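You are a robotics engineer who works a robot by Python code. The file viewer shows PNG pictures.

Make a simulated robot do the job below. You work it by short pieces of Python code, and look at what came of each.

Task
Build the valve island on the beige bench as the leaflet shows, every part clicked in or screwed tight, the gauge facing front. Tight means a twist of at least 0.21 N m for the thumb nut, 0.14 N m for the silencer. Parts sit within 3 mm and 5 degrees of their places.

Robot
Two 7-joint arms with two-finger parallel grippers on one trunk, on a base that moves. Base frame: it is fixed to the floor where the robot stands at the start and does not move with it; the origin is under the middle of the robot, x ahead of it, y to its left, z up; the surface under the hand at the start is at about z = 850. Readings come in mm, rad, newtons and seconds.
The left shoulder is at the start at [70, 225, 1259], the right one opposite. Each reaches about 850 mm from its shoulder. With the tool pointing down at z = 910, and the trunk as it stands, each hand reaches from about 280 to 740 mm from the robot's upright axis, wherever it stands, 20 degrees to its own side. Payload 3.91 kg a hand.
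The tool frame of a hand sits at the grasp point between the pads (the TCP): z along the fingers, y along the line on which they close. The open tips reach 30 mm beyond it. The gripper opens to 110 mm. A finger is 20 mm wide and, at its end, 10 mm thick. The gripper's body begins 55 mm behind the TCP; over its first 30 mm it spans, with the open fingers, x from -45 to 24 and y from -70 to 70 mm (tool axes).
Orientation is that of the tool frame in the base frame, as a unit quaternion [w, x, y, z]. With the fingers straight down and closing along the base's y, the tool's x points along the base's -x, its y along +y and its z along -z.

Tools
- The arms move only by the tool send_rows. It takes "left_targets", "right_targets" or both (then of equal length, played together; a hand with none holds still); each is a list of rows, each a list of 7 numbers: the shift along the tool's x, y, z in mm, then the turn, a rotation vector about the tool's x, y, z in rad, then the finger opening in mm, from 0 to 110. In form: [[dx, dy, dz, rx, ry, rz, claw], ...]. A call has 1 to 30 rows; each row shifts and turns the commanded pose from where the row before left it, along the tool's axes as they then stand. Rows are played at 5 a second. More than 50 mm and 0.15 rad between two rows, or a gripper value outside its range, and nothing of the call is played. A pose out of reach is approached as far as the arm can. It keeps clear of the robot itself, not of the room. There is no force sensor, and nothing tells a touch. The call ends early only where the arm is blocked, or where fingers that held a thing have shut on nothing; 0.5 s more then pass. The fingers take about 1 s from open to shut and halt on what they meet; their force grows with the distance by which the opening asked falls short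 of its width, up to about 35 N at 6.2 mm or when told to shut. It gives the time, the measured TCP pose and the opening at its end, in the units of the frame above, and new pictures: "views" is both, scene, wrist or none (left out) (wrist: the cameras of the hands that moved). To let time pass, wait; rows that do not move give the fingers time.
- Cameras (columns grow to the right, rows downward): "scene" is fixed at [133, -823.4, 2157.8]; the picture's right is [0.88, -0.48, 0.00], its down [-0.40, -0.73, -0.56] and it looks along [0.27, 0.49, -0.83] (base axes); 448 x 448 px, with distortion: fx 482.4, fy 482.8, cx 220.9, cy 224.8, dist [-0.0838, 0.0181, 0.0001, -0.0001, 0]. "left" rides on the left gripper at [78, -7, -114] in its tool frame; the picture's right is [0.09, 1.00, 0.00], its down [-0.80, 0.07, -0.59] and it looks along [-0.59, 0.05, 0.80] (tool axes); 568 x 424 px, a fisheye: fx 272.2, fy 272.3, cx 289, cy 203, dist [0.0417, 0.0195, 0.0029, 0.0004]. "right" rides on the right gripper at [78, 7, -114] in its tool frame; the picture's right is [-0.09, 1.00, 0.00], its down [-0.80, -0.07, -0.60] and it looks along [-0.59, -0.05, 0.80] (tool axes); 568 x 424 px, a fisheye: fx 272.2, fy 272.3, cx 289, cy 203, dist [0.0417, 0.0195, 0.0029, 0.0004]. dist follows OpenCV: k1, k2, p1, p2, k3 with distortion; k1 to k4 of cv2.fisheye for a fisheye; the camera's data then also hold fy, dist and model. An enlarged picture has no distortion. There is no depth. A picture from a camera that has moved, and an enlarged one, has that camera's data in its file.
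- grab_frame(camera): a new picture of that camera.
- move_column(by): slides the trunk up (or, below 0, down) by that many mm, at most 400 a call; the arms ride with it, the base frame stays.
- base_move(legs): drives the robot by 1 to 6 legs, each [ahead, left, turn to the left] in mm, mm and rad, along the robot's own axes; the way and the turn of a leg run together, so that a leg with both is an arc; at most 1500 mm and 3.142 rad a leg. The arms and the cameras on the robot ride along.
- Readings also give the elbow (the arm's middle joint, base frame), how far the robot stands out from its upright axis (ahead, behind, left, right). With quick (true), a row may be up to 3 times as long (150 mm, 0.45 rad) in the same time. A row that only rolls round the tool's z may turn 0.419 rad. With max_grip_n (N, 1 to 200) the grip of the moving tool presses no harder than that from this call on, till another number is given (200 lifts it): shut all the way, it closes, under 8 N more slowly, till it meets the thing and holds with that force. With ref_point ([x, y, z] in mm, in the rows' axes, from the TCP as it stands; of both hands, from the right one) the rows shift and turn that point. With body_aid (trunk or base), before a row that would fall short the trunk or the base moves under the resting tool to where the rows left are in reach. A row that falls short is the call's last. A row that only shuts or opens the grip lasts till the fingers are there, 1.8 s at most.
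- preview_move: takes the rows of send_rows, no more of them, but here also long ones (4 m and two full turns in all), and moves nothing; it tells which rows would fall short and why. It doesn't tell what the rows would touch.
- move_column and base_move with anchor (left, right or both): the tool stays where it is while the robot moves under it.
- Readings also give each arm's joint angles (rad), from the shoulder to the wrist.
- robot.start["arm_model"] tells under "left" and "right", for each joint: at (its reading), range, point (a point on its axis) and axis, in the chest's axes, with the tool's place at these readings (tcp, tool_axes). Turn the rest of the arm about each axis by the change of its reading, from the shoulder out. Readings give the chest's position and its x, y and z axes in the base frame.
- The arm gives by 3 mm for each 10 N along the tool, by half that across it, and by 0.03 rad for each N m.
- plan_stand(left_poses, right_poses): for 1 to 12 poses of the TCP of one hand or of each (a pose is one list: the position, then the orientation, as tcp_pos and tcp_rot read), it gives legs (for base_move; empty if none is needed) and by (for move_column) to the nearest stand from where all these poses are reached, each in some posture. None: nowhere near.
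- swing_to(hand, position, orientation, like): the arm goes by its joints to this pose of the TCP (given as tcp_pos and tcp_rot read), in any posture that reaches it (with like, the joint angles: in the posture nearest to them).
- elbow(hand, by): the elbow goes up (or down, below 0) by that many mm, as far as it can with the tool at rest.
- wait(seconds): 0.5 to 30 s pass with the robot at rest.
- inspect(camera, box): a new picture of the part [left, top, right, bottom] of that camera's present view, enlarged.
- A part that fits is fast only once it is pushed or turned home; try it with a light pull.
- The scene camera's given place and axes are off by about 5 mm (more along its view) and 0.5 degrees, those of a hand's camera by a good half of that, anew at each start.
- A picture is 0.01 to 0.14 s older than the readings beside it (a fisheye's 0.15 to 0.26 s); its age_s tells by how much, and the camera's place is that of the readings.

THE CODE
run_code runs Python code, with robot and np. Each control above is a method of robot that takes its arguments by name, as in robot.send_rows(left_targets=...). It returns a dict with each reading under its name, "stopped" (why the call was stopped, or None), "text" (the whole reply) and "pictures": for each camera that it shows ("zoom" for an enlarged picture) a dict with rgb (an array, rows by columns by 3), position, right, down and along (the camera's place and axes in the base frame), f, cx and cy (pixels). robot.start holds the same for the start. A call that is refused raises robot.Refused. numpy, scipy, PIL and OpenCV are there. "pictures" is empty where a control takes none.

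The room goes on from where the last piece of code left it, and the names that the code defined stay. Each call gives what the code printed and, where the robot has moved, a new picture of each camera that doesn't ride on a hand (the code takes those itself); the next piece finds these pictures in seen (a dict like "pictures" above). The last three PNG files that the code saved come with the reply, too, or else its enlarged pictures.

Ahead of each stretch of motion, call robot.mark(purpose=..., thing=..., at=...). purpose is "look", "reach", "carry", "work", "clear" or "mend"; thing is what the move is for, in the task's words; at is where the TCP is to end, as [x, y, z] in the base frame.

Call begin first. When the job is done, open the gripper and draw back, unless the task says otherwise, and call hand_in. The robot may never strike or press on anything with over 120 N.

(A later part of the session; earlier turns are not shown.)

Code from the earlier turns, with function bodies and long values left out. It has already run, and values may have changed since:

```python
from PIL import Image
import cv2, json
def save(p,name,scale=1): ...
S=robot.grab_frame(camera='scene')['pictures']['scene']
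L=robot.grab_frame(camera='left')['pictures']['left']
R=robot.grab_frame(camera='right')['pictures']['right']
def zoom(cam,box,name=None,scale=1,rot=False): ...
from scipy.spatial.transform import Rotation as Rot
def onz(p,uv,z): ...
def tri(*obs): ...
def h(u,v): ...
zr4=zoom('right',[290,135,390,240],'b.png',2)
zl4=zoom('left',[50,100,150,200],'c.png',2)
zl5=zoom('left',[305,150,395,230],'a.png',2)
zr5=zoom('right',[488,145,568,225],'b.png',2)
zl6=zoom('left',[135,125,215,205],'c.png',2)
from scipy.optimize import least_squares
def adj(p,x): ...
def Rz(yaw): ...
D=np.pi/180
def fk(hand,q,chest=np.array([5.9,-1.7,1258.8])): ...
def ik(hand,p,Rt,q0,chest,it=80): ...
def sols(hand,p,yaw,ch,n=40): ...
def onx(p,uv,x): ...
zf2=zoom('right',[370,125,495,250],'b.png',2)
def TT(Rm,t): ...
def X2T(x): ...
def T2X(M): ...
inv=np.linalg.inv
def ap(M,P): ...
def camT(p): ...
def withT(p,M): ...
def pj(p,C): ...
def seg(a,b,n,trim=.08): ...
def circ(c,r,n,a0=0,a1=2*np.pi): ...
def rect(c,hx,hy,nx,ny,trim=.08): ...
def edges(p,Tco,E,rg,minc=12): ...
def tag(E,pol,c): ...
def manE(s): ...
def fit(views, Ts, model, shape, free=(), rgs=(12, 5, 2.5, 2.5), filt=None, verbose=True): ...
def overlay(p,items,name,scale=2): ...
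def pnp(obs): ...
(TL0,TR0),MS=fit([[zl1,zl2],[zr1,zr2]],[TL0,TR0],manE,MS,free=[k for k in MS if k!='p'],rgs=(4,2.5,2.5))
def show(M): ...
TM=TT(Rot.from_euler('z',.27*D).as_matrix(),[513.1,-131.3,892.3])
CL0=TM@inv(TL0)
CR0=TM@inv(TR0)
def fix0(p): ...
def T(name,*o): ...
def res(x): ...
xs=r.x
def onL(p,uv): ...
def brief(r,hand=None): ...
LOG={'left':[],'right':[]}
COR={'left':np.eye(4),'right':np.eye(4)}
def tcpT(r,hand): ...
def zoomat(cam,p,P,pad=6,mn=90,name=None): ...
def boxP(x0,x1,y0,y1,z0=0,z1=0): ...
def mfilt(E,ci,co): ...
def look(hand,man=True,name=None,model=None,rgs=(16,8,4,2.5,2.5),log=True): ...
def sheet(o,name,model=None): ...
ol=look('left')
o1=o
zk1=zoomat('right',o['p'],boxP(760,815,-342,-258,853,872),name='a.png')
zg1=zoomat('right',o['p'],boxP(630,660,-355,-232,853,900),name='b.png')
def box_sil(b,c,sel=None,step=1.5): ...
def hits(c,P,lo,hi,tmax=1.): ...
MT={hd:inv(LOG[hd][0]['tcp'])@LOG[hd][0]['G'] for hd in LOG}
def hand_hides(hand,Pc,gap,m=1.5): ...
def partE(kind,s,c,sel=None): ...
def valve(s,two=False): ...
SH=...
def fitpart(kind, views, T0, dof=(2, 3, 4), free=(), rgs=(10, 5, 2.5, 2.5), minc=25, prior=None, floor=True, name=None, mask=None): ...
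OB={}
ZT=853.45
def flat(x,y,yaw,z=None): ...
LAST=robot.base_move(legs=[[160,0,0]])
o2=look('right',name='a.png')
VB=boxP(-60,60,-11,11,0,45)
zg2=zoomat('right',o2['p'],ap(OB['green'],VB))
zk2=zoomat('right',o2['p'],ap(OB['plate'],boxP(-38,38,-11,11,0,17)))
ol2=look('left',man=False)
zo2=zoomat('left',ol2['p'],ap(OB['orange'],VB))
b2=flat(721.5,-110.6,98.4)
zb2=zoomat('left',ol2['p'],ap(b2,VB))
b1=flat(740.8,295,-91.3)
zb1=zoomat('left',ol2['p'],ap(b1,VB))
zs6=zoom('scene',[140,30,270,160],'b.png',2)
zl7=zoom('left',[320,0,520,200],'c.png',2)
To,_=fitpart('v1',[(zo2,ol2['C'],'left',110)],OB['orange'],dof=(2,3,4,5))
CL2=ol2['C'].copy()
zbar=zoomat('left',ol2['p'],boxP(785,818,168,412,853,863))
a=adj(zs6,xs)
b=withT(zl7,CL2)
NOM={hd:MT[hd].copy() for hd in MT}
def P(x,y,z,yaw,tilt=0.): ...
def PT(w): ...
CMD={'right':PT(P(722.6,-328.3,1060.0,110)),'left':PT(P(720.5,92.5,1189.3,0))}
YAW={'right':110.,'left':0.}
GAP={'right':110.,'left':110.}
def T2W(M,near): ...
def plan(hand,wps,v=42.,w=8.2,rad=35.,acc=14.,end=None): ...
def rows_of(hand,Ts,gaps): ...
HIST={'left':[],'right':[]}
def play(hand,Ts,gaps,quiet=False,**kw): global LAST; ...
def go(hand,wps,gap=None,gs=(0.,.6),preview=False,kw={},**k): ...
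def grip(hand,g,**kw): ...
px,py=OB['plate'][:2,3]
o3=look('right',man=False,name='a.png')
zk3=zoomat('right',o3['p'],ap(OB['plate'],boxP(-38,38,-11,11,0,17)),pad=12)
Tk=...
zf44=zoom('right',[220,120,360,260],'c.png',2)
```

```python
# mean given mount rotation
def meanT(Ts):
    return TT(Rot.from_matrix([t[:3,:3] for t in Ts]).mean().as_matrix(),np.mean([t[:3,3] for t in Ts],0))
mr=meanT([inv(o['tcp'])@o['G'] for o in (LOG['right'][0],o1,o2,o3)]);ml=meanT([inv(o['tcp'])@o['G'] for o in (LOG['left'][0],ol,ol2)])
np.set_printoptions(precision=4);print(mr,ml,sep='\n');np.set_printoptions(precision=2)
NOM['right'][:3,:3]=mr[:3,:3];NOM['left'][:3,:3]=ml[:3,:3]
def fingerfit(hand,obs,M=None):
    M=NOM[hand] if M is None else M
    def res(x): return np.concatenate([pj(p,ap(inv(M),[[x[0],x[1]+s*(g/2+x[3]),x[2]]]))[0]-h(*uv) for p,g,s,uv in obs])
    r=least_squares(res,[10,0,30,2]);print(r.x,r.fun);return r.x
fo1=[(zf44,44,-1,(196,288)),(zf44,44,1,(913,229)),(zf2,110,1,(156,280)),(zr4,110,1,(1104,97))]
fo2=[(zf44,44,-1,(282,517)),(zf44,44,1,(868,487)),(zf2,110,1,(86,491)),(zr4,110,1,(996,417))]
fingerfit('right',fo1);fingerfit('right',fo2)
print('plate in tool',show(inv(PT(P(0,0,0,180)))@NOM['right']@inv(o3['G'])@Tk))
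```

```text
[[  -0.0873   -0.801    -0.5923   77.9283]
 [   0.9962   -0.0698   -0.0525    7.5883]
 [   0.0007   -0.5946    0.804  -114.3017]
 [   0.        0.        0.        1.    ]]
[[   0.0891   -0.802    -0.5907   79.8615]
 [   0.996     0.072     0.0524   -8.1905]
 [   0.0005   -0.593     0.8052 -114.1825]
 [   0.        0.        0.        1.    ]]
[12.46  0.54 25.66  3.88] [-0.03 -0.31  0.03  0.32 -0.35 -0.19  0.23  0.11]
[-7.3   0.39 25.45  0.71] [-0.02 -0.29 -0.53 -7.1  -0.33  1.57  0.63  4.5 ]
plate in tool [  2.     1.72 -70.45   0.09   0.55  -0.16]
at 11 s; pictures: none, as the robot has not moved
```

```python
MT['right']=NOM['right'].copy();MT['right'][:3,3]=[75.7,6.5,-110.3]
MT['left']=NOM['left'].copy()
COR['right']=inv(NOM['right'])@MT['right']
tk=MT['right']@inv(o3['G'])@Tk;print(tk[:3,3])
g=CMD['right']@TT(np.eye(3),[tk[0,3],tk[1,3],40.5]);w=T2W(g,110);print(w)
go('right',[w+[0,0,15,0,0],w],v=25)
grip('right',0)
robot.mark(purpose='carry',thing='black blanking plate',at=[513,-131,924])
go('right',[w+[0,0,85,0,0],P(590,-135,985,175),P(513,-131,985,180.27),P(513,-131,945,180.27)],rad=45)
o4=look('right',name='a.png');sheet(o4,'b.png')
def held(o,kind,Tt,box,name=None,gap=22,rgs=(25,12,5,2.5,2.5),**k):
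    hand=o['hand'];z=zoomat(hand,withT(o['p'],MT[hand]),ap(Tt,box),pad=12)
    Tt2,_=fitpart(kind,[(z,MT[hand],hand,gap)],Tt,dof=range(6),rgs=rgs,name=name,floor=False,**k)
    o['Tco']=inv(MT[hand])@Tt2;o['zp']=z
    print('in tool',show(inv(FL)@Tt2))
    if 'Tcm' in o: o['Tmo']=inv(o['Tcm'])@o['Tco'];print('part in manifold',show(o['Tmo']))
    return Tt2
FL=PT(P(0,0,0,180))
PB=boxP(-38,38,-11,11,0,17)
Tt=held(o4,'plate',FL@TT(np.eye(3),[0,0,-33.6]),PB,'c.png',prior=np.array([.01,.03,.02,99,99,99]))
```

```text
[-0.3  -2.22 74.15]
[ 790.31 -299.9   884.5   110.      0.  ]
right [ 791.4 -299.6  885.4] yaw,tx,ty [110.2   -0.07  -0.09] gap 43.7 q [ 1.6   0.43 -2.21  0.84 -1.09  0.42  0.16] el [ 512.8 -333.1 1254.6]
t 12.3 stopped None chest [ 169.4   -0.8 1257.6]
  rows 4 meas-cmd [1.09 0.3  0.9 ] [ 0.07  0.09 -0.2 ]
right [ 791.  -299.2  885.1] yaw,tx,ty [110.2    0.07   0.09] gap 21.0 q [ 1.61  0.43 -2.21  0.84 -1.1   0.42  0.15] el [ 512.8 -333.1 1254.6]
t 13.3 stopped None chest [ 169.3   -0.8 1257.6]
  rows 1 meas-cmd [0.69 0.7  0.6 ] [-0.07 -0.09 -0.2 ]
right [ 512.9 -130.2  942.8] yaw,tx,ty [-179.31   -0.12    0.23] gap 21.0 q [ 1.88  0.64 -2.1   2.22 -1.16 -0.   -0.06] el [ 478.  -388.9 1328.3]
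t 17.4 stopped None chest [ 166.2    0.4 1257.8]
  rows 15 meas-cmd [-0.1  0.8 -2.2] [-0.11 -0.23 -0.42]
fit n 629 med 0.206 in 0.92
manifold seen at [ 513.85 -130.12  887.83    0.01    0.04    0.26]
plate n [95] med 0.03 in 0.98 [  -0.76   -0.06   34.82 -179.77   -0.6    -0.9 ] {}
in tool [ -0.76   0.06 -34.82   0.23   0.57  -0.38]
part in manifold [-2.27 -0.26 19.55  0.15  0.68 -0.15]
at 17 s; pictures: scene, a.png, b.png, c.png
```

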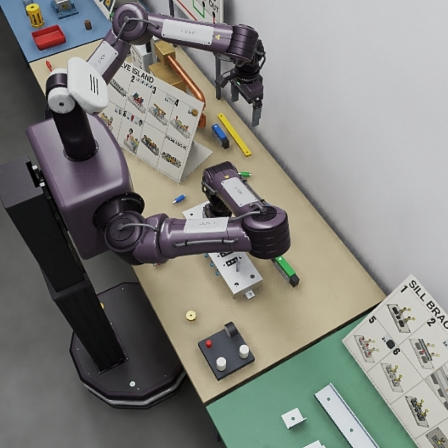

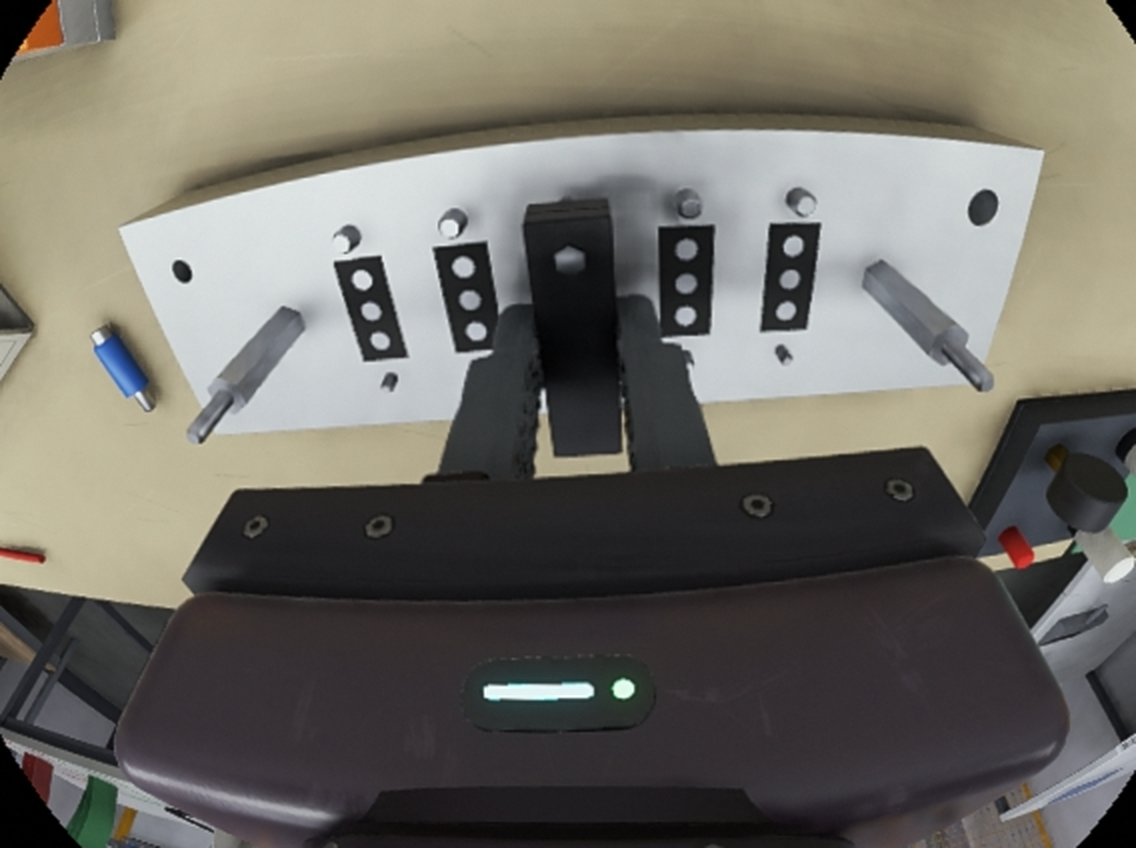

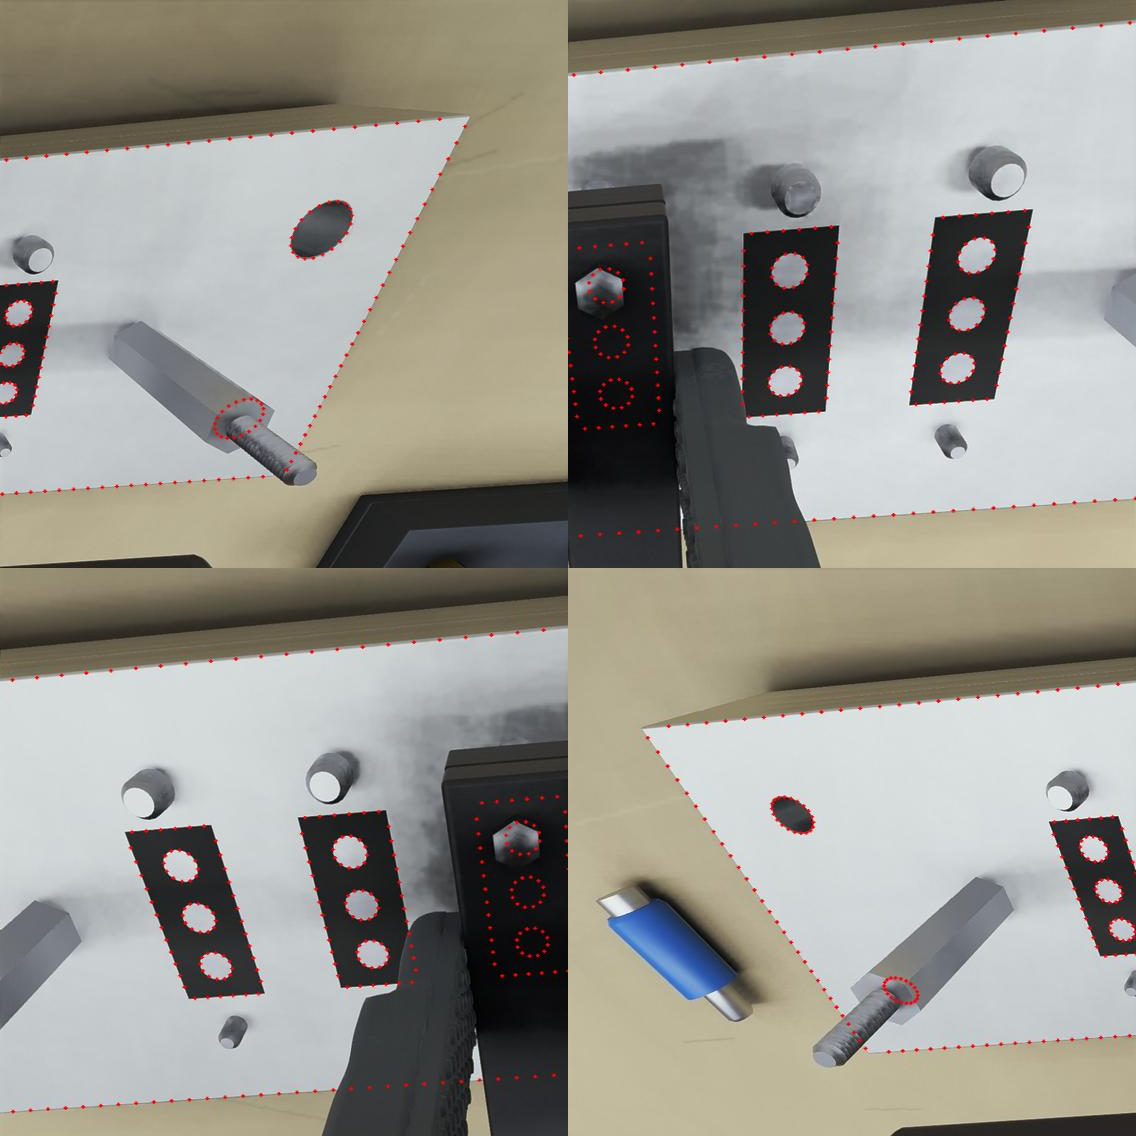

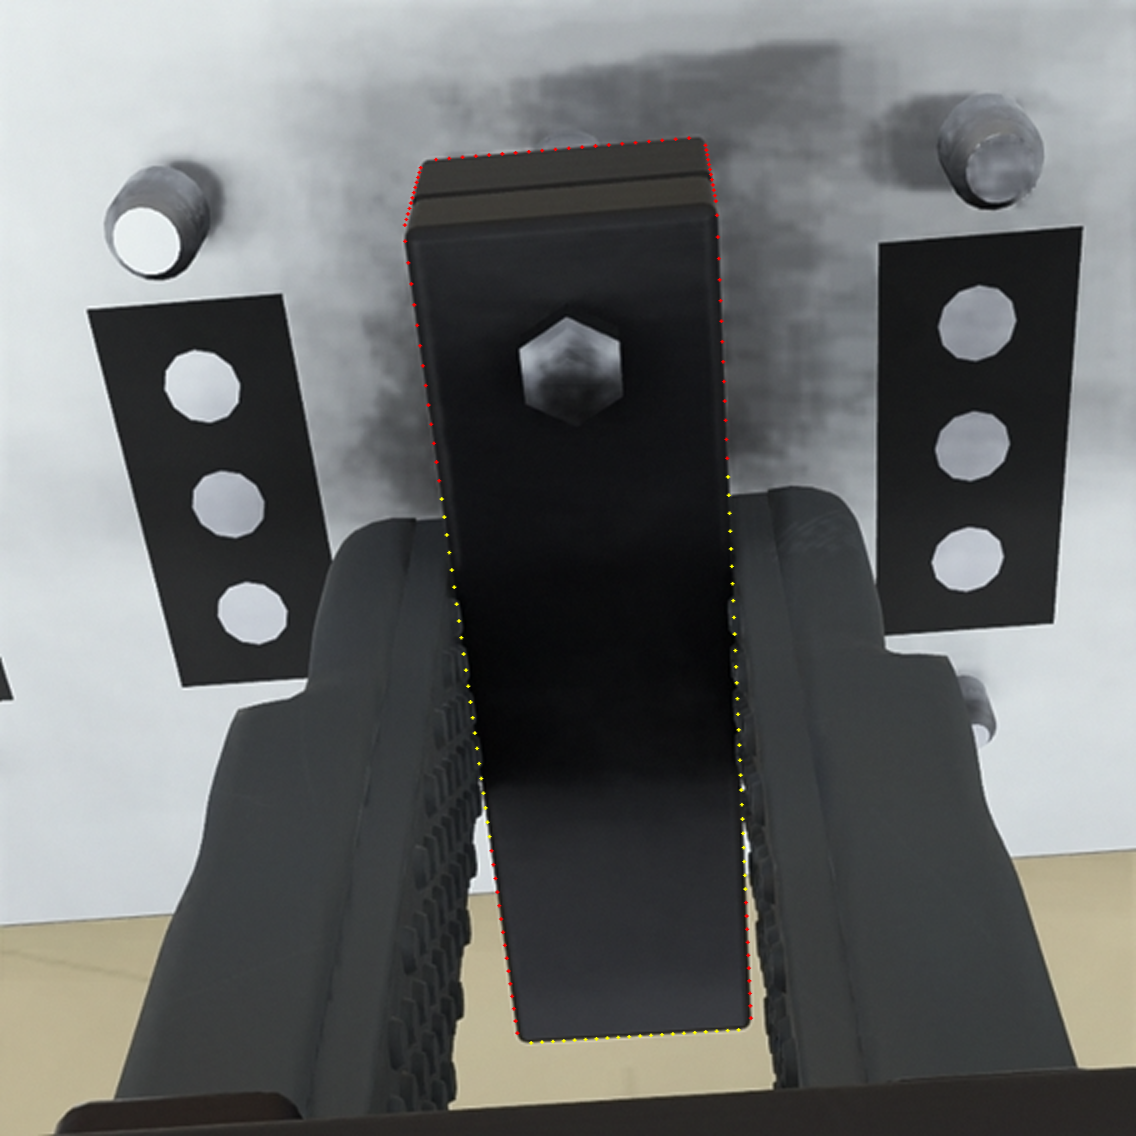

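```python
def hand_hides(hand,Pc,gap,m=1.5):
    P_=ap(MT[hand],Pc);c=MT[hand][:3,3];g=gap/2;o=hits(c,P_,[-45,-75,-90],[21.5,75,-55])
    for s in(-1,1):
        for t,z1,xx in((10,30,10),(15,1,10),(19,-47,12)):
            y=sorted([s*(g-m*.5),s*(g+t+m)]);o|=hits(c,P_,[-xx-m,y[0],-56],[xx+m,y[1],z1+m],1.5)
    return o
Tt=held(o4,'plate',Tt,PB,rgs=(5,2.5,2.5))
_,ms=fit([o4['zs']],[o4['Tcm']],manE,MS,free=[k for k in MS if k!='p'],rgs=(3,2.5),filt=mfilt);print({k:round(v,2) for k,v in ms.items()});print(show(inv(_[0])@o4['Tco']))
def manE0(s):
    E=manE(s);return E[E[:,7]!=22]
_,ms=fit([o4['zs']],[o4['Tcm']],manE0,MS,rgs=(3,2.5),filt=mfilt);print(show(inv(_[0])@o4['Tco']))
for d in(-.5,.5):
    zz=[dict(z,cx=z['cx']+d,cy=z['cy']+d) for z in o4['zs']]
    _,ms=fit([zz],[o4['Tcm']],manE0,MS,rgs=(3,2.5),filt=mfilt)
```

```text
plate n [114] med 0.1 in 0.95 [  -0.72   -0.05   34.73 -179.72   -0.6    -0.8 ] {}
in tool [ -0.72   0.05 -34.73   0.28   0.51  -0.38]
part in manifold [-2.23 -0.26 19.64  0.2   0.62 -0.16]
fit n 620 med 0.12 in 0.97
{'p': 36.0, 'dx': 12.01, 'dr': 3.45, 'gx': 20.05, 'gy': 9.02, 'hx': 49.58, 'hy': 167.68, 'ox': 27.07, 'oy': 144.99, 'rR': 6.78, 'rL': 4.67, 'gz': 0.45}
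[-2.28 -0.25 19.66  0.19  0.56 -0.15]
fit n 419 med 0.194 in 0.98
[-2.4  -0.26 19.52  0.21  0.31 -0.16]
fit n 420 med 0.176 in 0.98
fit n 419 med 0.22 in 0.96
at 17 s; pictures: 098_zoom.png
```

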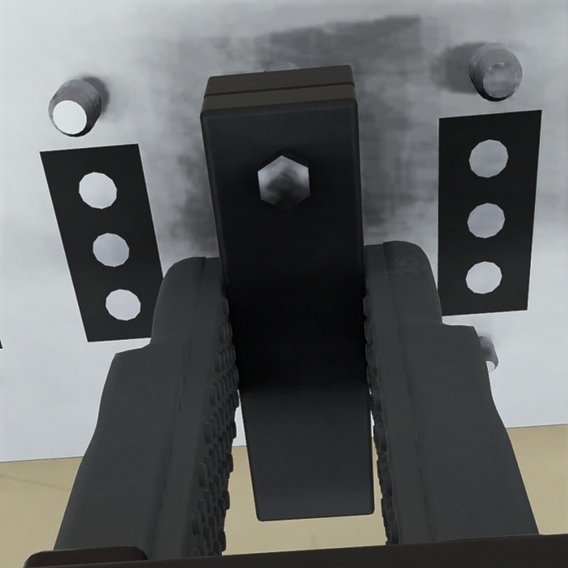

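```python
MS.update(dr=3.46,gx=20.03,gy=9.01,hx=49.59,hy=167.68,ox=27.,oy=145.,rR=6.78,rL=4.67,gz=.42)
DW=np.array([.8,.5,-3.2]);SHF=TT(np.eye(3),DW)
TM=SHF@TM;ZT+=DW[2];CL0=SHF@CL0;CR0=SHF@CR0;CL2=SHF@CL2;o1['Cm']=SHF@o1['Cm'];xs=xs+np.r_[0,0,0,DW]
for k in OB:OB[k]=SHF@OB[k]
def nudge(hand,d,dyaw=0.,n=2,gap=None,about=None,rot=None,**kw):
    # shift in manifold axes, small turn about a base point
    c=CMD[hand];dv=TM[:3,:3]@np.array(d,float);a=c[:3,3] if about is None else about;Ts=[]
    rv=np.array([0,0,dyaw] if rot is None else rot)*D
    for f in (np.arange(n)+1)/n:
        Rr=cv2.Rodrigues(rv*f)[0];Ts.append(TT(Rr@c[:3,:3],a+Rr@(c[:3,3]-a)+dv*f))
    return play(hand,Ts,[GAP[hand] if gap is None else gap]*n,**kw)
nudge('right',[2.28,.25,-10],.15)
o5=look('right');Tt=held(o5,'plate',Tt,PB,rgs=(8,4,2.5,2.5))
```

```text
right [ 515.6 -131.2  933. ] yaw,tx,ty [-179.31   -0.12    0.23] gap 21.0 q [ 1.86  0.64 -2.11  2.2  -1.14 -0.02 -0.08] el [ 474.6 -388.8 1317.7]
t 18.2 stopped None chest [ 166.5    0.6 1257.8]
  rows 2 meas-cmd [ 0.32 -0.46 -2.  ] [-0.11 -0.23 -0.27]
fit n 615 med 0.111 in 0.98
manifold seen at [ 513.42 -131.88  888.62   -0.16    0.16    0.43]
plate n [102] med 0.11 in 0.92 [  -0.72   -0.03   34.74 -179.81   -0.58   -0.79] {}
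in tool [ -0.72   0.03 -34.74   0.18   0.5   -0.37]
part in manifold [ 0.93 -0.8  10.71  0.13  0.62 -0.19]
at 18 s; pictures: scene, 103_zoom.png, 104_zoom.png, 105_zoom.png
```

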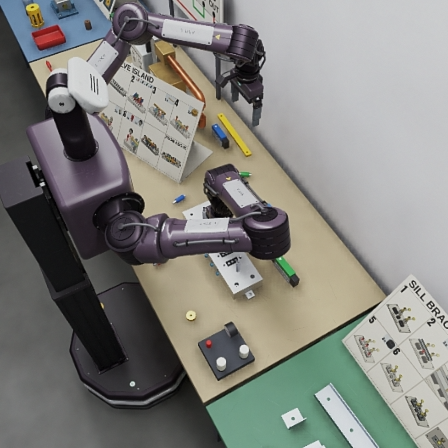

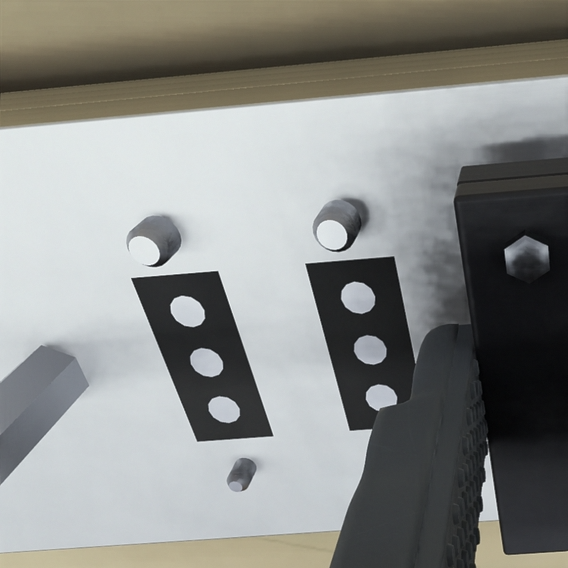

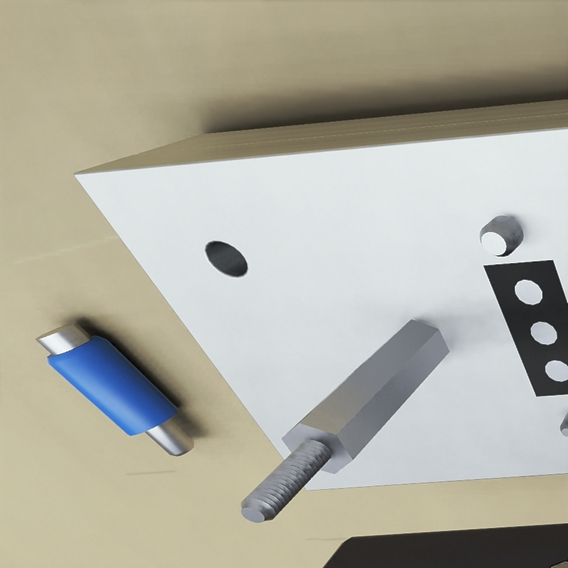

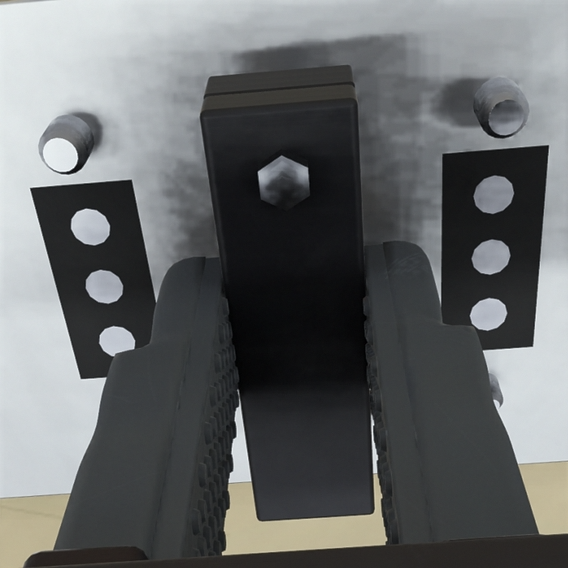

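```python
def path(hand,ds,gaps=None,rot=(0,0,0),**kw):
    # cumulative shifts in manifold axes; the small turn is made in the first row
    c=CMD[hand];Rr=cv2.Rodrigues(np.array(rot,float)*D)[0]
    Ts=[TT(Rr@c[:3,:3],c[:3,3]+TM[:3,:3]@np.array(d,float)) for d in ds]
    return play(hand,Ts,[GAP[hand]]*len(Ts) if gaps is None else gaps,**kw)
def blank(): Image.new('RGB',(8,8)).save('n.png')
path('right',[[-.8,.7,-1.5],[-.8,.7,-3.5],[-.8,.7,-6]],rot=(0,0,.15))
o6=look('right');Tt=held(o6,'plate',Tt,PB,rgs=(8,4,2.5,2.5));save(o6['zp'],'a.png')
```

```text
right [ 513.5 -129.8  929.4] yaw,tx,ty [-179.31   -0.23    0.23] gap 21.0 q [ 1.84  0.62 -2.12  2.2  -1.14 -0.04 -0.08] el [ 479.2 -383.5 1316.1]
t 19.1 stopped None chest [ 166.3    0.5 1257.8]
  rows 3 meas-cmd [-0.98  0.24  0.4 ] [-0.23 -0.23 -0.12]
fit n 614 med 0.123 in 0.98
manifold seen at [ 513.55 -131.73  885.67   -0.11    0.07    0.23]
plate n [99] med 0.14 in 0.92 [  -0.73   -0.04   34.73 -179.79   -0.56   -0.72] {}
in tool [ -0.73   0.04 -34.73   0.2    0.46  -0.35]
part in manifold [ 0.13  0.27  6.85  0.1   0.52 -0.14]
at 19 s; pictures: scene, a.png
```

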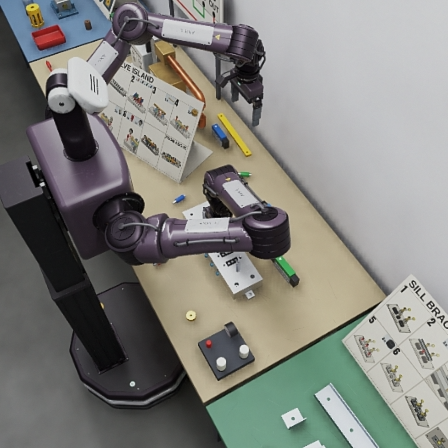

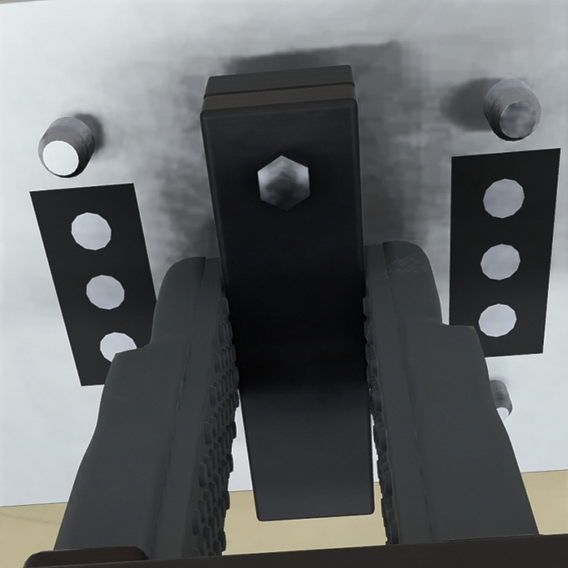

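```python
robot.mark(purpose='work',thing='black blanking plate',at=[514,-131,922])
path('right',[[0,0,-2.5],[0,0,-5],[0,0,-7.5]])
o7=look('right');Tt=held(o7,'plate',Tt,PB,rgs=(8,4,2.5,2.5));save(o7['zp'],'a.png')
```

```text
right [ 515.  -131.5  926.1] yaw,tx,ty [-179.43   -0.23    0.11] gap 21.0 q [ 1.83  0.62 -2.12  2.19 -1.13 -0.04 -0.08] el [ 479.1 -383.9 1314.7]
t 20.0 stopped None chest [ 166.2   -1.2 1257.9]
  rows 3 meas-cmd [ 0.52 -1.46  4.6 ] [-0.23 -0.12 -0.  ]
fit n 606 med 0.12 in 0.99
manifold seen at [ 513.8  -130.37  888.73   -0.13    0.14    0.33]
plate n [99] med 0.13 in 0.95 [  -0.7    -0.03   34.7  -179.82   -0.52   -0.64] {}
in tool [ -0.7    0.03 -34.7    0.18   0.41  -0.33]
part in manifold [ 0.21 -0.04  1.45 -0.05  0.42 -0.08]
at 20 s; pictures: scene, a.png
```

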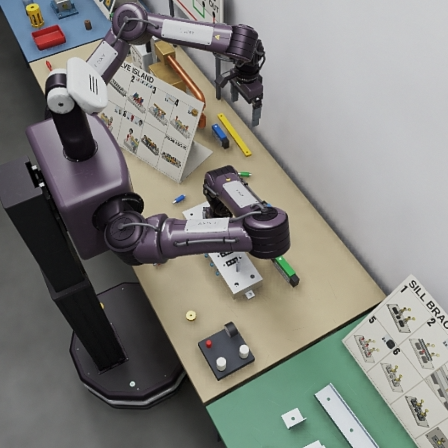

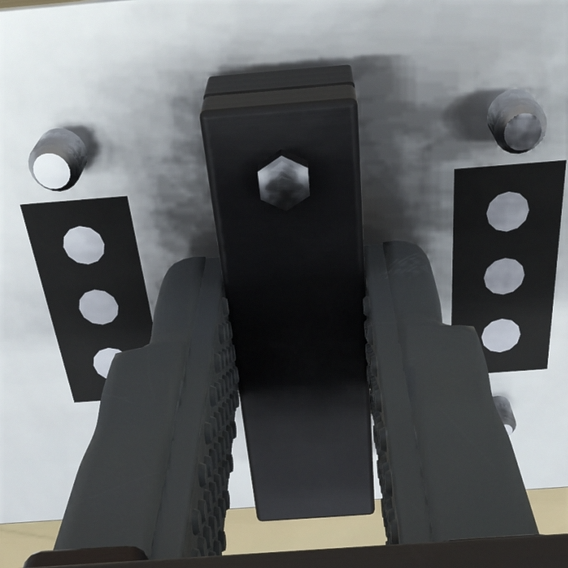

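```python
path('right',[[0,0,-2.5],[0,0,-5]])
o8=look('right');Tt=held(o8,'plate',Tt,PB,rgs=(12,6,2.5,2.5));save(o8['zp'],'a.png')
```

```text
right [ 514.9 -131.5  926.1] yaw,tx,ty [-179.43   -0.23    0.11] gap 21.0 q [ 1.83  0.62 -2.12  2.18 -1.13 -0.04 -0.09] el [ 482.8 -383.3 1315.3]
t 20.5 stopped None chest [ 163.7   -0.3 1258.5]
  rows 2 meas-cmd [ 0.42 -1.46  9.6 ] [-0.23 -0.12 -0.  ]
fit n 599 med 0.115 in 0.98
manifold seen at [ 513.89 -130.32  888.82   -0.12    0.15    0.32]
plate n [91] med 0.21 in 0.84 [   0.22   -0.09   34.13 -179.33   -0.24   -2.9 ] {}
in tool [  0.22   0.09 -34.13   0.64   1.85  -0.15]
part in manifold [1.14 0.02 1.99 0.41 1.83 0.1 ]
at 21 s; pictures: scene, a.png
```

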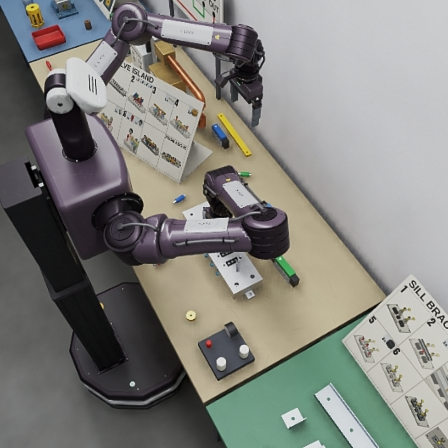

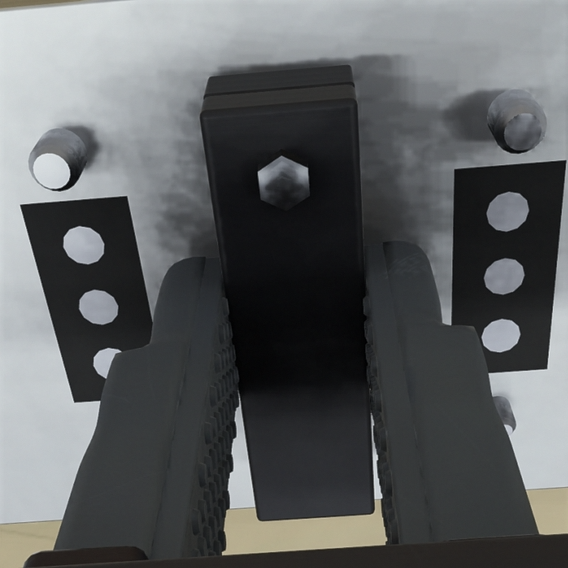

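```python
SH['plate'].update(hx=38.,hy=11.,H=17.,r=.8)
for oo in(o4,o7,o8):
    Cm=inv(oo['Tcm']);T0=TT(np.eye(3),[0,0,1.]) if oo is not o4 else TT(np.eye(3),[-2.3,-.25,19.3])
    fitpart('plate',[(oo['zp'],Cm,'right',22)],T0,dof=(2,3,4,5),free=('r',),rgs=(4,2.5,2.5),floor=False)
    fitpart('plate',[(oo['zp'],Cm,'right',22)],T0,dof=(2,3,4,5),free=('hy',),rgs=(4,2.5,2.5),floor=False)
fitpart('plate',[(zl4,CL0,'left',110),(zr4,CR0,'right',110),(zk1,o1['Cm'],'right',110)],OB['plate'],dof=(2,3,4,5),free=('hx','hy','H','r'),floor=False)
z=zoom('right',[245,80,325,160],'a.png',2)
Sa=adj(S,xs);zoomat('scene',Sa,ap(TM,boxP(-50,50,-40,40,0,20)),mn=60,name='b.png');
```

```text
plate n [109] med 0.2 in 0.8 [-0.77 -0.37 22.81  0.    0.    0.03] {'r': 2.86}
plate n [115] med 0.11 in 0.96 [-1.92 -0.33 20.28  0.    0.   -0.17] {'hy': 10.88}
plate n [89] med 0.13 in 0.98 [-0.66  0.01  0.35  0.    0.   -0.09] {'r': 0.24}
plate n [99] med 0.14 in 0.95 [ 0.45 -0.04  1.94  0.    0.   -0.1 ] {'hy': 10.89}
plate n [88] med 0.1 in 0.99 [-0.64  0.    0.27  0.    0.   -0.07] {'r': 0.15}
plate n [97] med 0.12 in 0.95 [ 0.43 -0.05  1.88  0.    0.   -0.09] {'hy': 10.9}
plate n [164, 118, 164] med 0.17 in 0.98 [ 789.07 -300.42  849.22    0.      0.    -69.99] {'hx': 38.0, 'hy': 11.07, 'H': 18.36, 'r': 1.26}
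at 21 s; pictures: a.png, b.png
```

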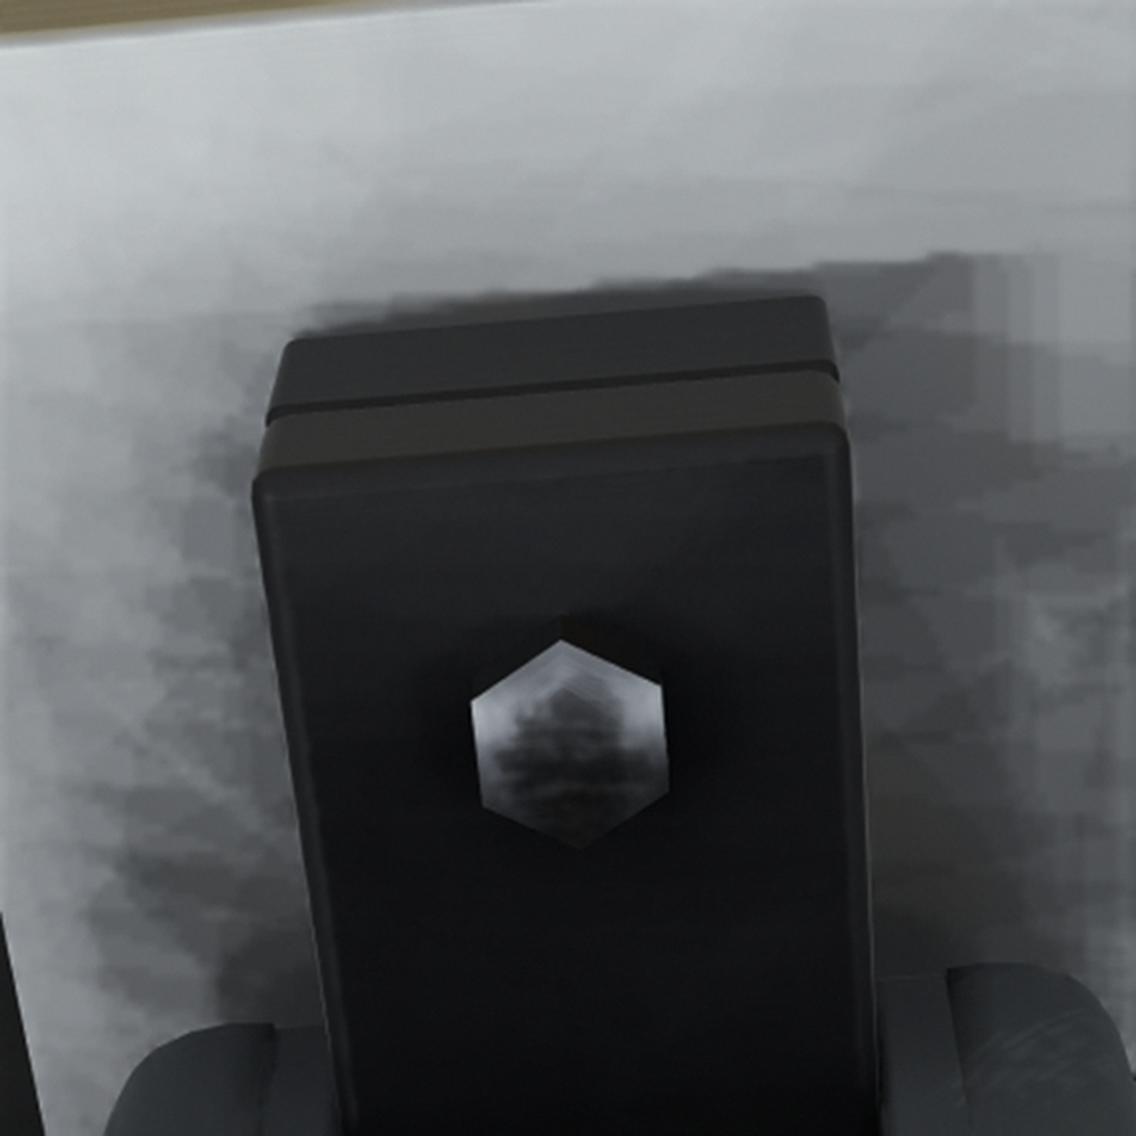

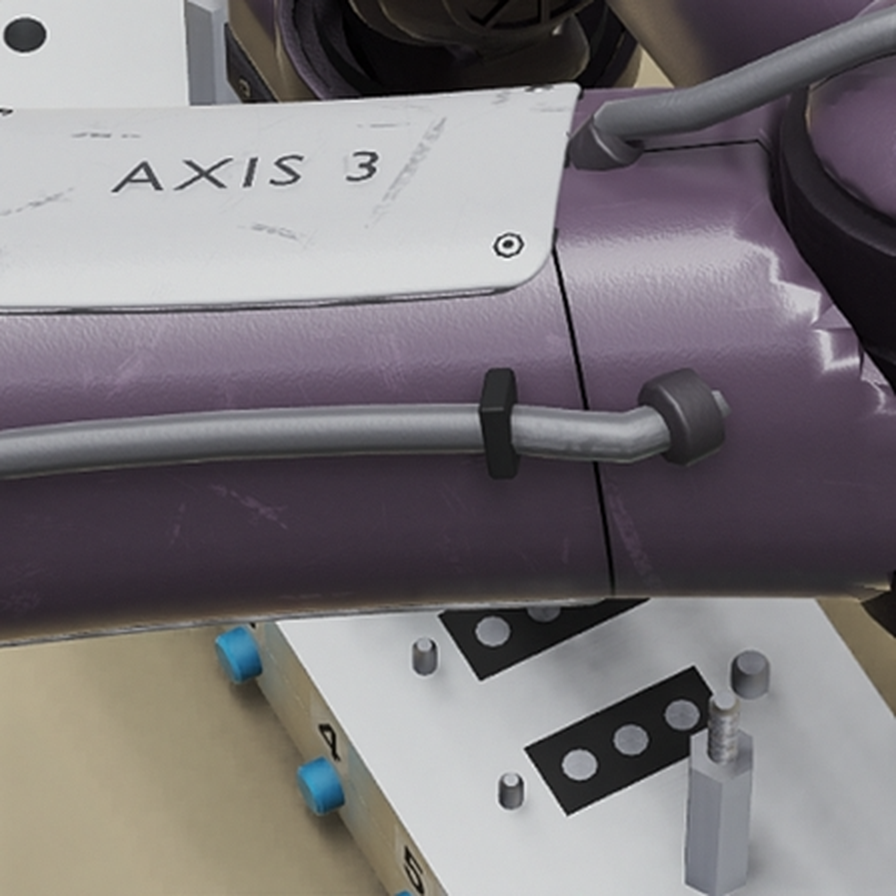

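```python
ZT=TM[2,3]-40
SH['plate'].update(hx=38.,hy=11.,H=18.1,r=.8)
SH['v1'].update(H=46.15,z1=31.,c0=6.2,c1=42.05,dz=46.65)
SH['bar'].update(hx=10.85,hy=119.7,H=9.75,oy=106.,hr=3.7)
for k in OB:OB[k][2,3]=ZT
path('right',[[0,0,5],[0,0,10],[0,0,12.5]])
o9=look('right')
def toolM(o): return inv(o['Tcm'])@inv(MT[o['hand']])
for oo in(o4,o5,o6,o7,o8,o9): print(show(toolM(oo)@inv(FL)))
fitpart('plate',[(zoomat('right',withT(o9['p'],inv(o9['Tcm'])),PB,pad=12,name='a.png'),inv(o9['Tcm']),'right',22)],TT(np.eye(3),[0,0,toolM(o9)[2,3]-toolM(o8)[2,3]]),dof=(2,3,4,5),rgs=(4,2.5,2.5),floor=False);
```

```text
right [ 515.  -131.5  926.2] yaw,tx,ty [-179.43   -0.12    0.23] gap 21.0 q [ 1.85  0.62 -2.13  2.19 -1.12 -0.04 -0.08] el [ 483.1 -383.8 1314.4]
t 21.3 stopped None chest [ 168.1    0.6 1258.9]
  rows 3 meas-cmd [ 0.52 -1.46 -2.8 ] [-0.11 -0.23 -0.  ]
fit n 600 med 0.12 in 0.98
manifold seen at [ 513.83 -130.36  888.79   -0.08    0.14    0.31]
[-1.44 -0.27 54.37 -0.08  0.11  0.23]
[ 1.72 -0.8  45.44 -0.05  0.12  0.18]
[ 0.89  0.29 41.58 -0.11  0.06  0.22]
[ 0.92  0.07 36.15 -0.23  0.02  0.25]
[ 0.9   0.07 36.12 -0.23 -0.02  0.25]
[ 0.95  0.05 36.13 -0.21  0.05  0.25]
plate n [96] med 0.14 in 0.93 [-0.02 -0.    0.22  0.    0.   -0.05] {}
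at 21 s; pictures: scene, a.png
```

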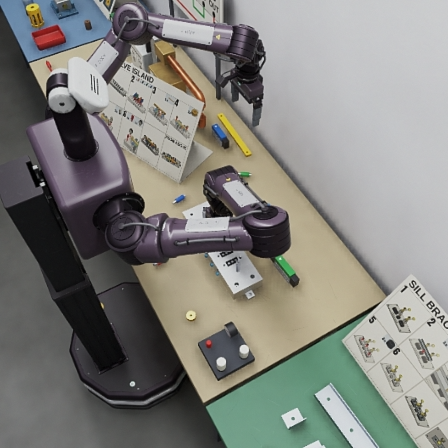

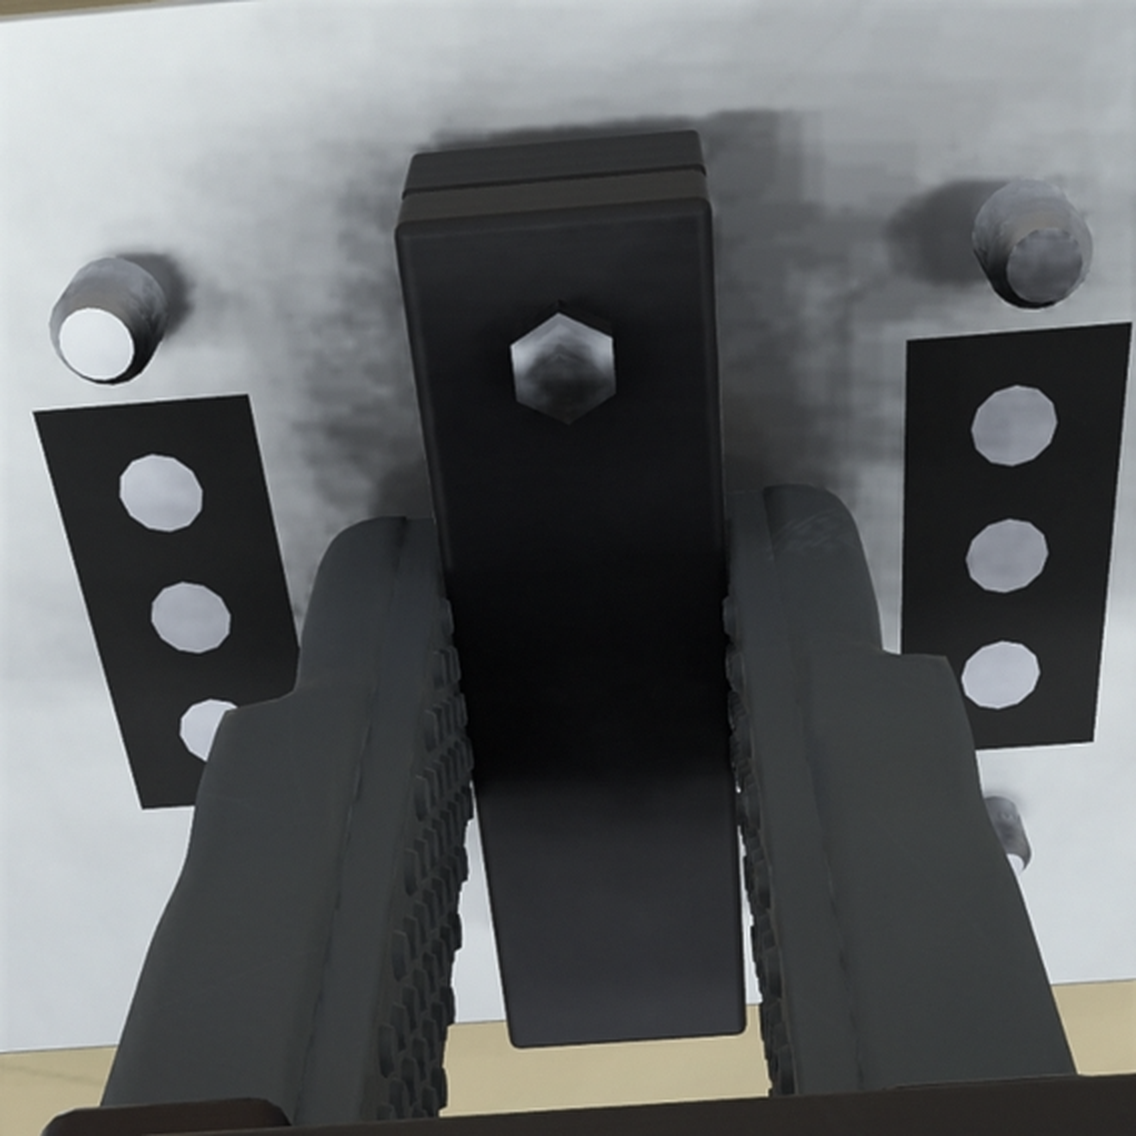

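```python
path('right',[[0,0,2.5]])
o10=look('right');print(show(toolM(o10)@inv(FL)))
fitpart('plate',[(zoomat('right',withT(o10['p'],inv(o10['Tcm'])),PB,pad=12),inv(o10['Tcm']),'right',22)],TT(np.eye(3),[0,0,toolM(o10)[2,3]-toolM(o8)[2,3]]),dof=(2,3,4,5),rgs=(4,2.5,2.5),floor=False);blank()
```

```text
right [ 515.3 -130.8  931.4] yaw,tx,ty [-178.97   -0.      0.23] gap 21.0 q [ 1.86  0.63 -2.12  2.2  -1.13 -0.03 -0.09] el [ 480.1 -383.1 1321.5]
t 22.1 stopped None chest [ 167.3   -0.6 1259.8]
  rows 1 meas-cmd [ 0.82 -0.76 -0.1 ] [ 0.   -0.23 -0.46]
fit n 612 med 0.142 in 0.98
manifold seen at [ 513.46 -132.39  888.47   -0.13    0.11    0.56]
[ 1.75  0.1  42.59 -0.04  0.09  0.49]
plate n [97] med 0.14 in 0.9 [0.75 0.14 6.61 0.   0.   0.22] {}
at 22 s; pictures: scene, n.png
```

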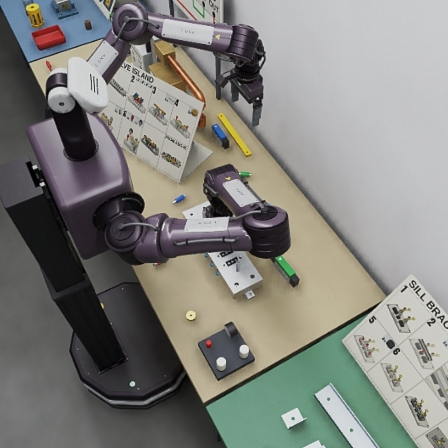

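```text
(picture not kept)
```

```python
robot.mark(purpose='mend',thing='black blanking plate',at=[514,-131,925])
path('right',[[0,0,4],[-.3,0,8],[-.5,0,8],[-.5,0,3],[-.5,0,0],[-.5,0,-3],[-.5,0,-6],[-.5,0,-10],[-.5,0,-14.5]],rot=(0,0,-.15))
def seat(hand,kind,box,y,z0=0.,name=None,gap=22,model=None):
    o=look(hand,model=model,log=False);print('tool',show(toolM(o)@inv(FL)));Cm=inv(o['Tcm']);T0=TT(np.eye(3),[0,y,z0])
    z=zoomat(hand,withT(o['p'],Cm),ap(T0,box),pad=12)
    fitpart(kind,[(z,Cm,hand,gap)],T0,dof=(2,3,4,5),rgs=(5,2.5,2.5),floor=False);save(z,name or 'a.png');return o
o=seat('right','plate',PB,0)
```

```text
right [ 514.5 -129.7  925.8] yaw,tx,ty [-178.97   -0.34   -0.  ] gap 21.0 q [ 1.84  0.62 -2.13  2.18 -1.13 -0.05 -0.09] el [ 479.9 -383.2 1316.4]
t 24.2 stopped None chest [ 165.4   -0.1 1259.2]
  rows 9 meas-cmd [0.52 0.35 8.8 ] [-0.34 -0.   -0.61]
fit n 610 med 0.135 in 0.98
manifold seen at [ 513.86 -131.68  888.51   -0.05    0.14    0.34]
tool [ 0.87  0.06 36.12 -0.16 -0.11  0.65]
plate n [98] med 0.13 in 0.92 [-0.04  0.02  0.13  0.    0.    0.4 ] {}
at 24 s; pictures: scene, a.png
```

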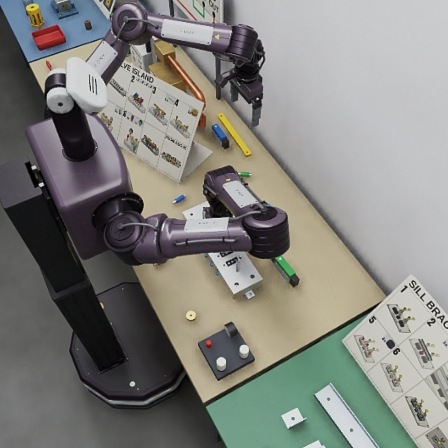

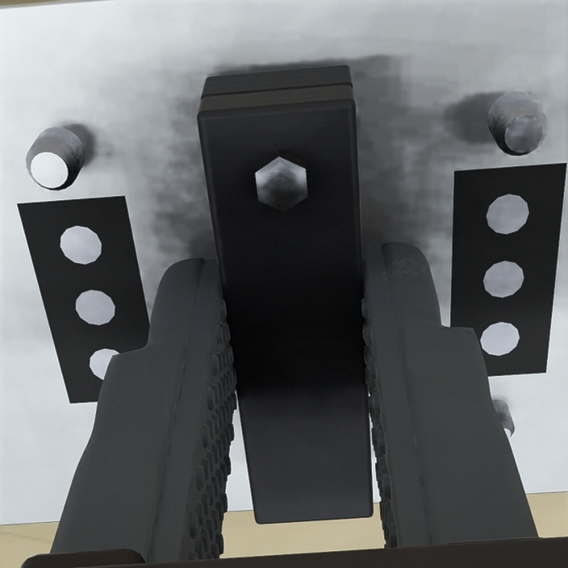

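```python
robot.mark(purpose='work',thing='black blanking plate',at=[514,-131,926])
path('right',[[0,0,5],[0,0,9],[0,0,10.8]],rot=(0,0,.15))
o=seat('right','plate',PB,0)
```

```text
right [ 514.5 -129.7  925.9] yaw,tx,ty [-178.97   -0.34   -0.  ] gap 21.0 q [ 1.84  0.62 -2.12  2.19 -1.13 -0.05 -0.09] el [ 481.5 -386.4 1315.6]
t 25.0 stopped None chest [ 168.    -0.3 1257.9]
  rows 3 meas-cmd [ 0.52  0.35 -1.9 ] [-0.34 -0.   -0.46]
fit n 617 med 0.137 in 0.97
manifold seen at [ 513.86 -131.65  888.52   -0.04    0.05    0.3 ]
tool [ 0.92  0.04 36.12 -0.14 -0.01  0.66]
plate n [96] med 0.14 in 0.94 [-0.02  0.01  0.18  0.    0.    0.41] {}
at 25 s; pictures: scene, a.png
```

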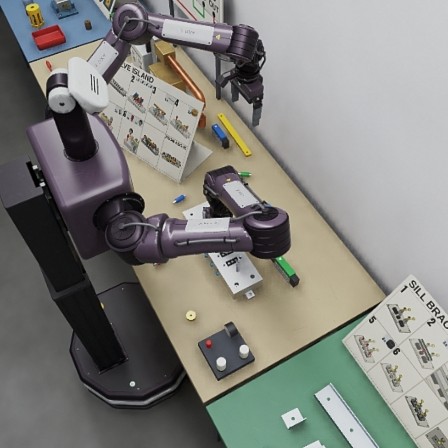

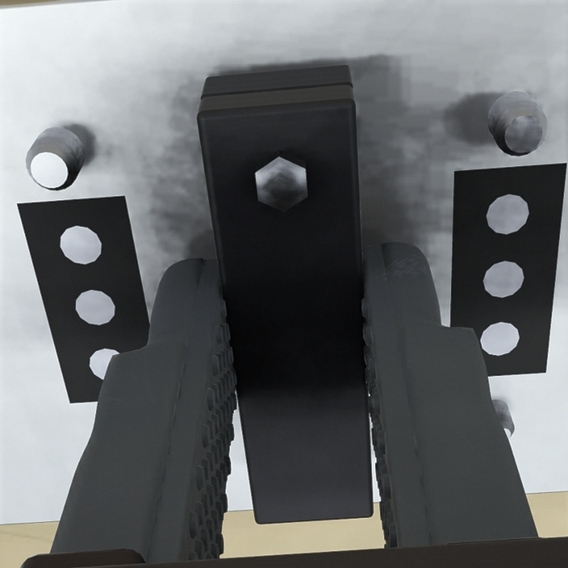

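```python
robot.mark(purpose='clear',thing='black blanking plate',at=[514,-131,1000])
grip('right',40);o=look('right');print('tool',show(toolM(o)@inv(FL)))
def yawof(M): return np.arctan2(M[1,0],M[0,0])/D
def cur(hand): return T2W(CMD[hand],YAW[hand])
gx,gy=OB['green'][:2,3];wg=P(gx+.5,gy,ZT+56,yawof(OB['green'])+180)
robot.mark(purpose='reach',thing='green valve',at=list(map(float,wg[:3])))
c=cur('right')
go('right',[P(c[0],c[1],1005,180),P(600,-220,1005,130),wg+[0,0,70,0,0],wg],rad=40)
o=look('right',man=False,name='a.png')
Tt=held(o,'v2',FL@TT(np.eye(3),[0,0,-56]),VB,'b.png',gap=40,prior=np.array([.01,.01,.02,99,99,99]))
```

```text
right [ 513.6 -129.4  927.1] yaw,tx,ty [-178.97   -0.23    0.11] gap 40.1 q [ 1.84  0.62 -2.12  2.2  -1.13 -0.04 -0.08] el [ 478.9 -385.2 1318.1]
t 26.0 stopped None chest [ 167.6   -0.2 1258.3]
  rows 1 meas-cmd [-0.38  0.65 -0.7 ] [-0.23 -0.12 -0.46]
fit n 560 med 0.111 in 0.98
manifold seen at [ 514.92 -131.15  889.25   -0.05    0.19    0.24]
tool [-0.89  0.73 38.17 -0.11 -0.02  0.63]
right [ 649.1 -294.5  904.2] yaw,tx,ty [94.13 -0.07 -0.25] gap 40.1 q [ 1.77  0.9  -2.15  1.68 -1.14  0.07  0.69] el [ 434.2 -450.  1288.6]
t 29.8 stopped None chest [ 167.2   -1.2 1258.5]
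  rows 17 meas-cmd [ 2.35 -1.06 -0.9 ] [ 0.24  0.09 -0.48]
v2 n [227] med 0.04 in 0.96 [ -1.17   2.79  57.26 179.99   0.7   -0.5 ] {}
in tool [ -1.17  -2.79 -57.26  -0.01  -0.32  -0.45]
at 30 s; pictures: scene, a.png, b.png
```

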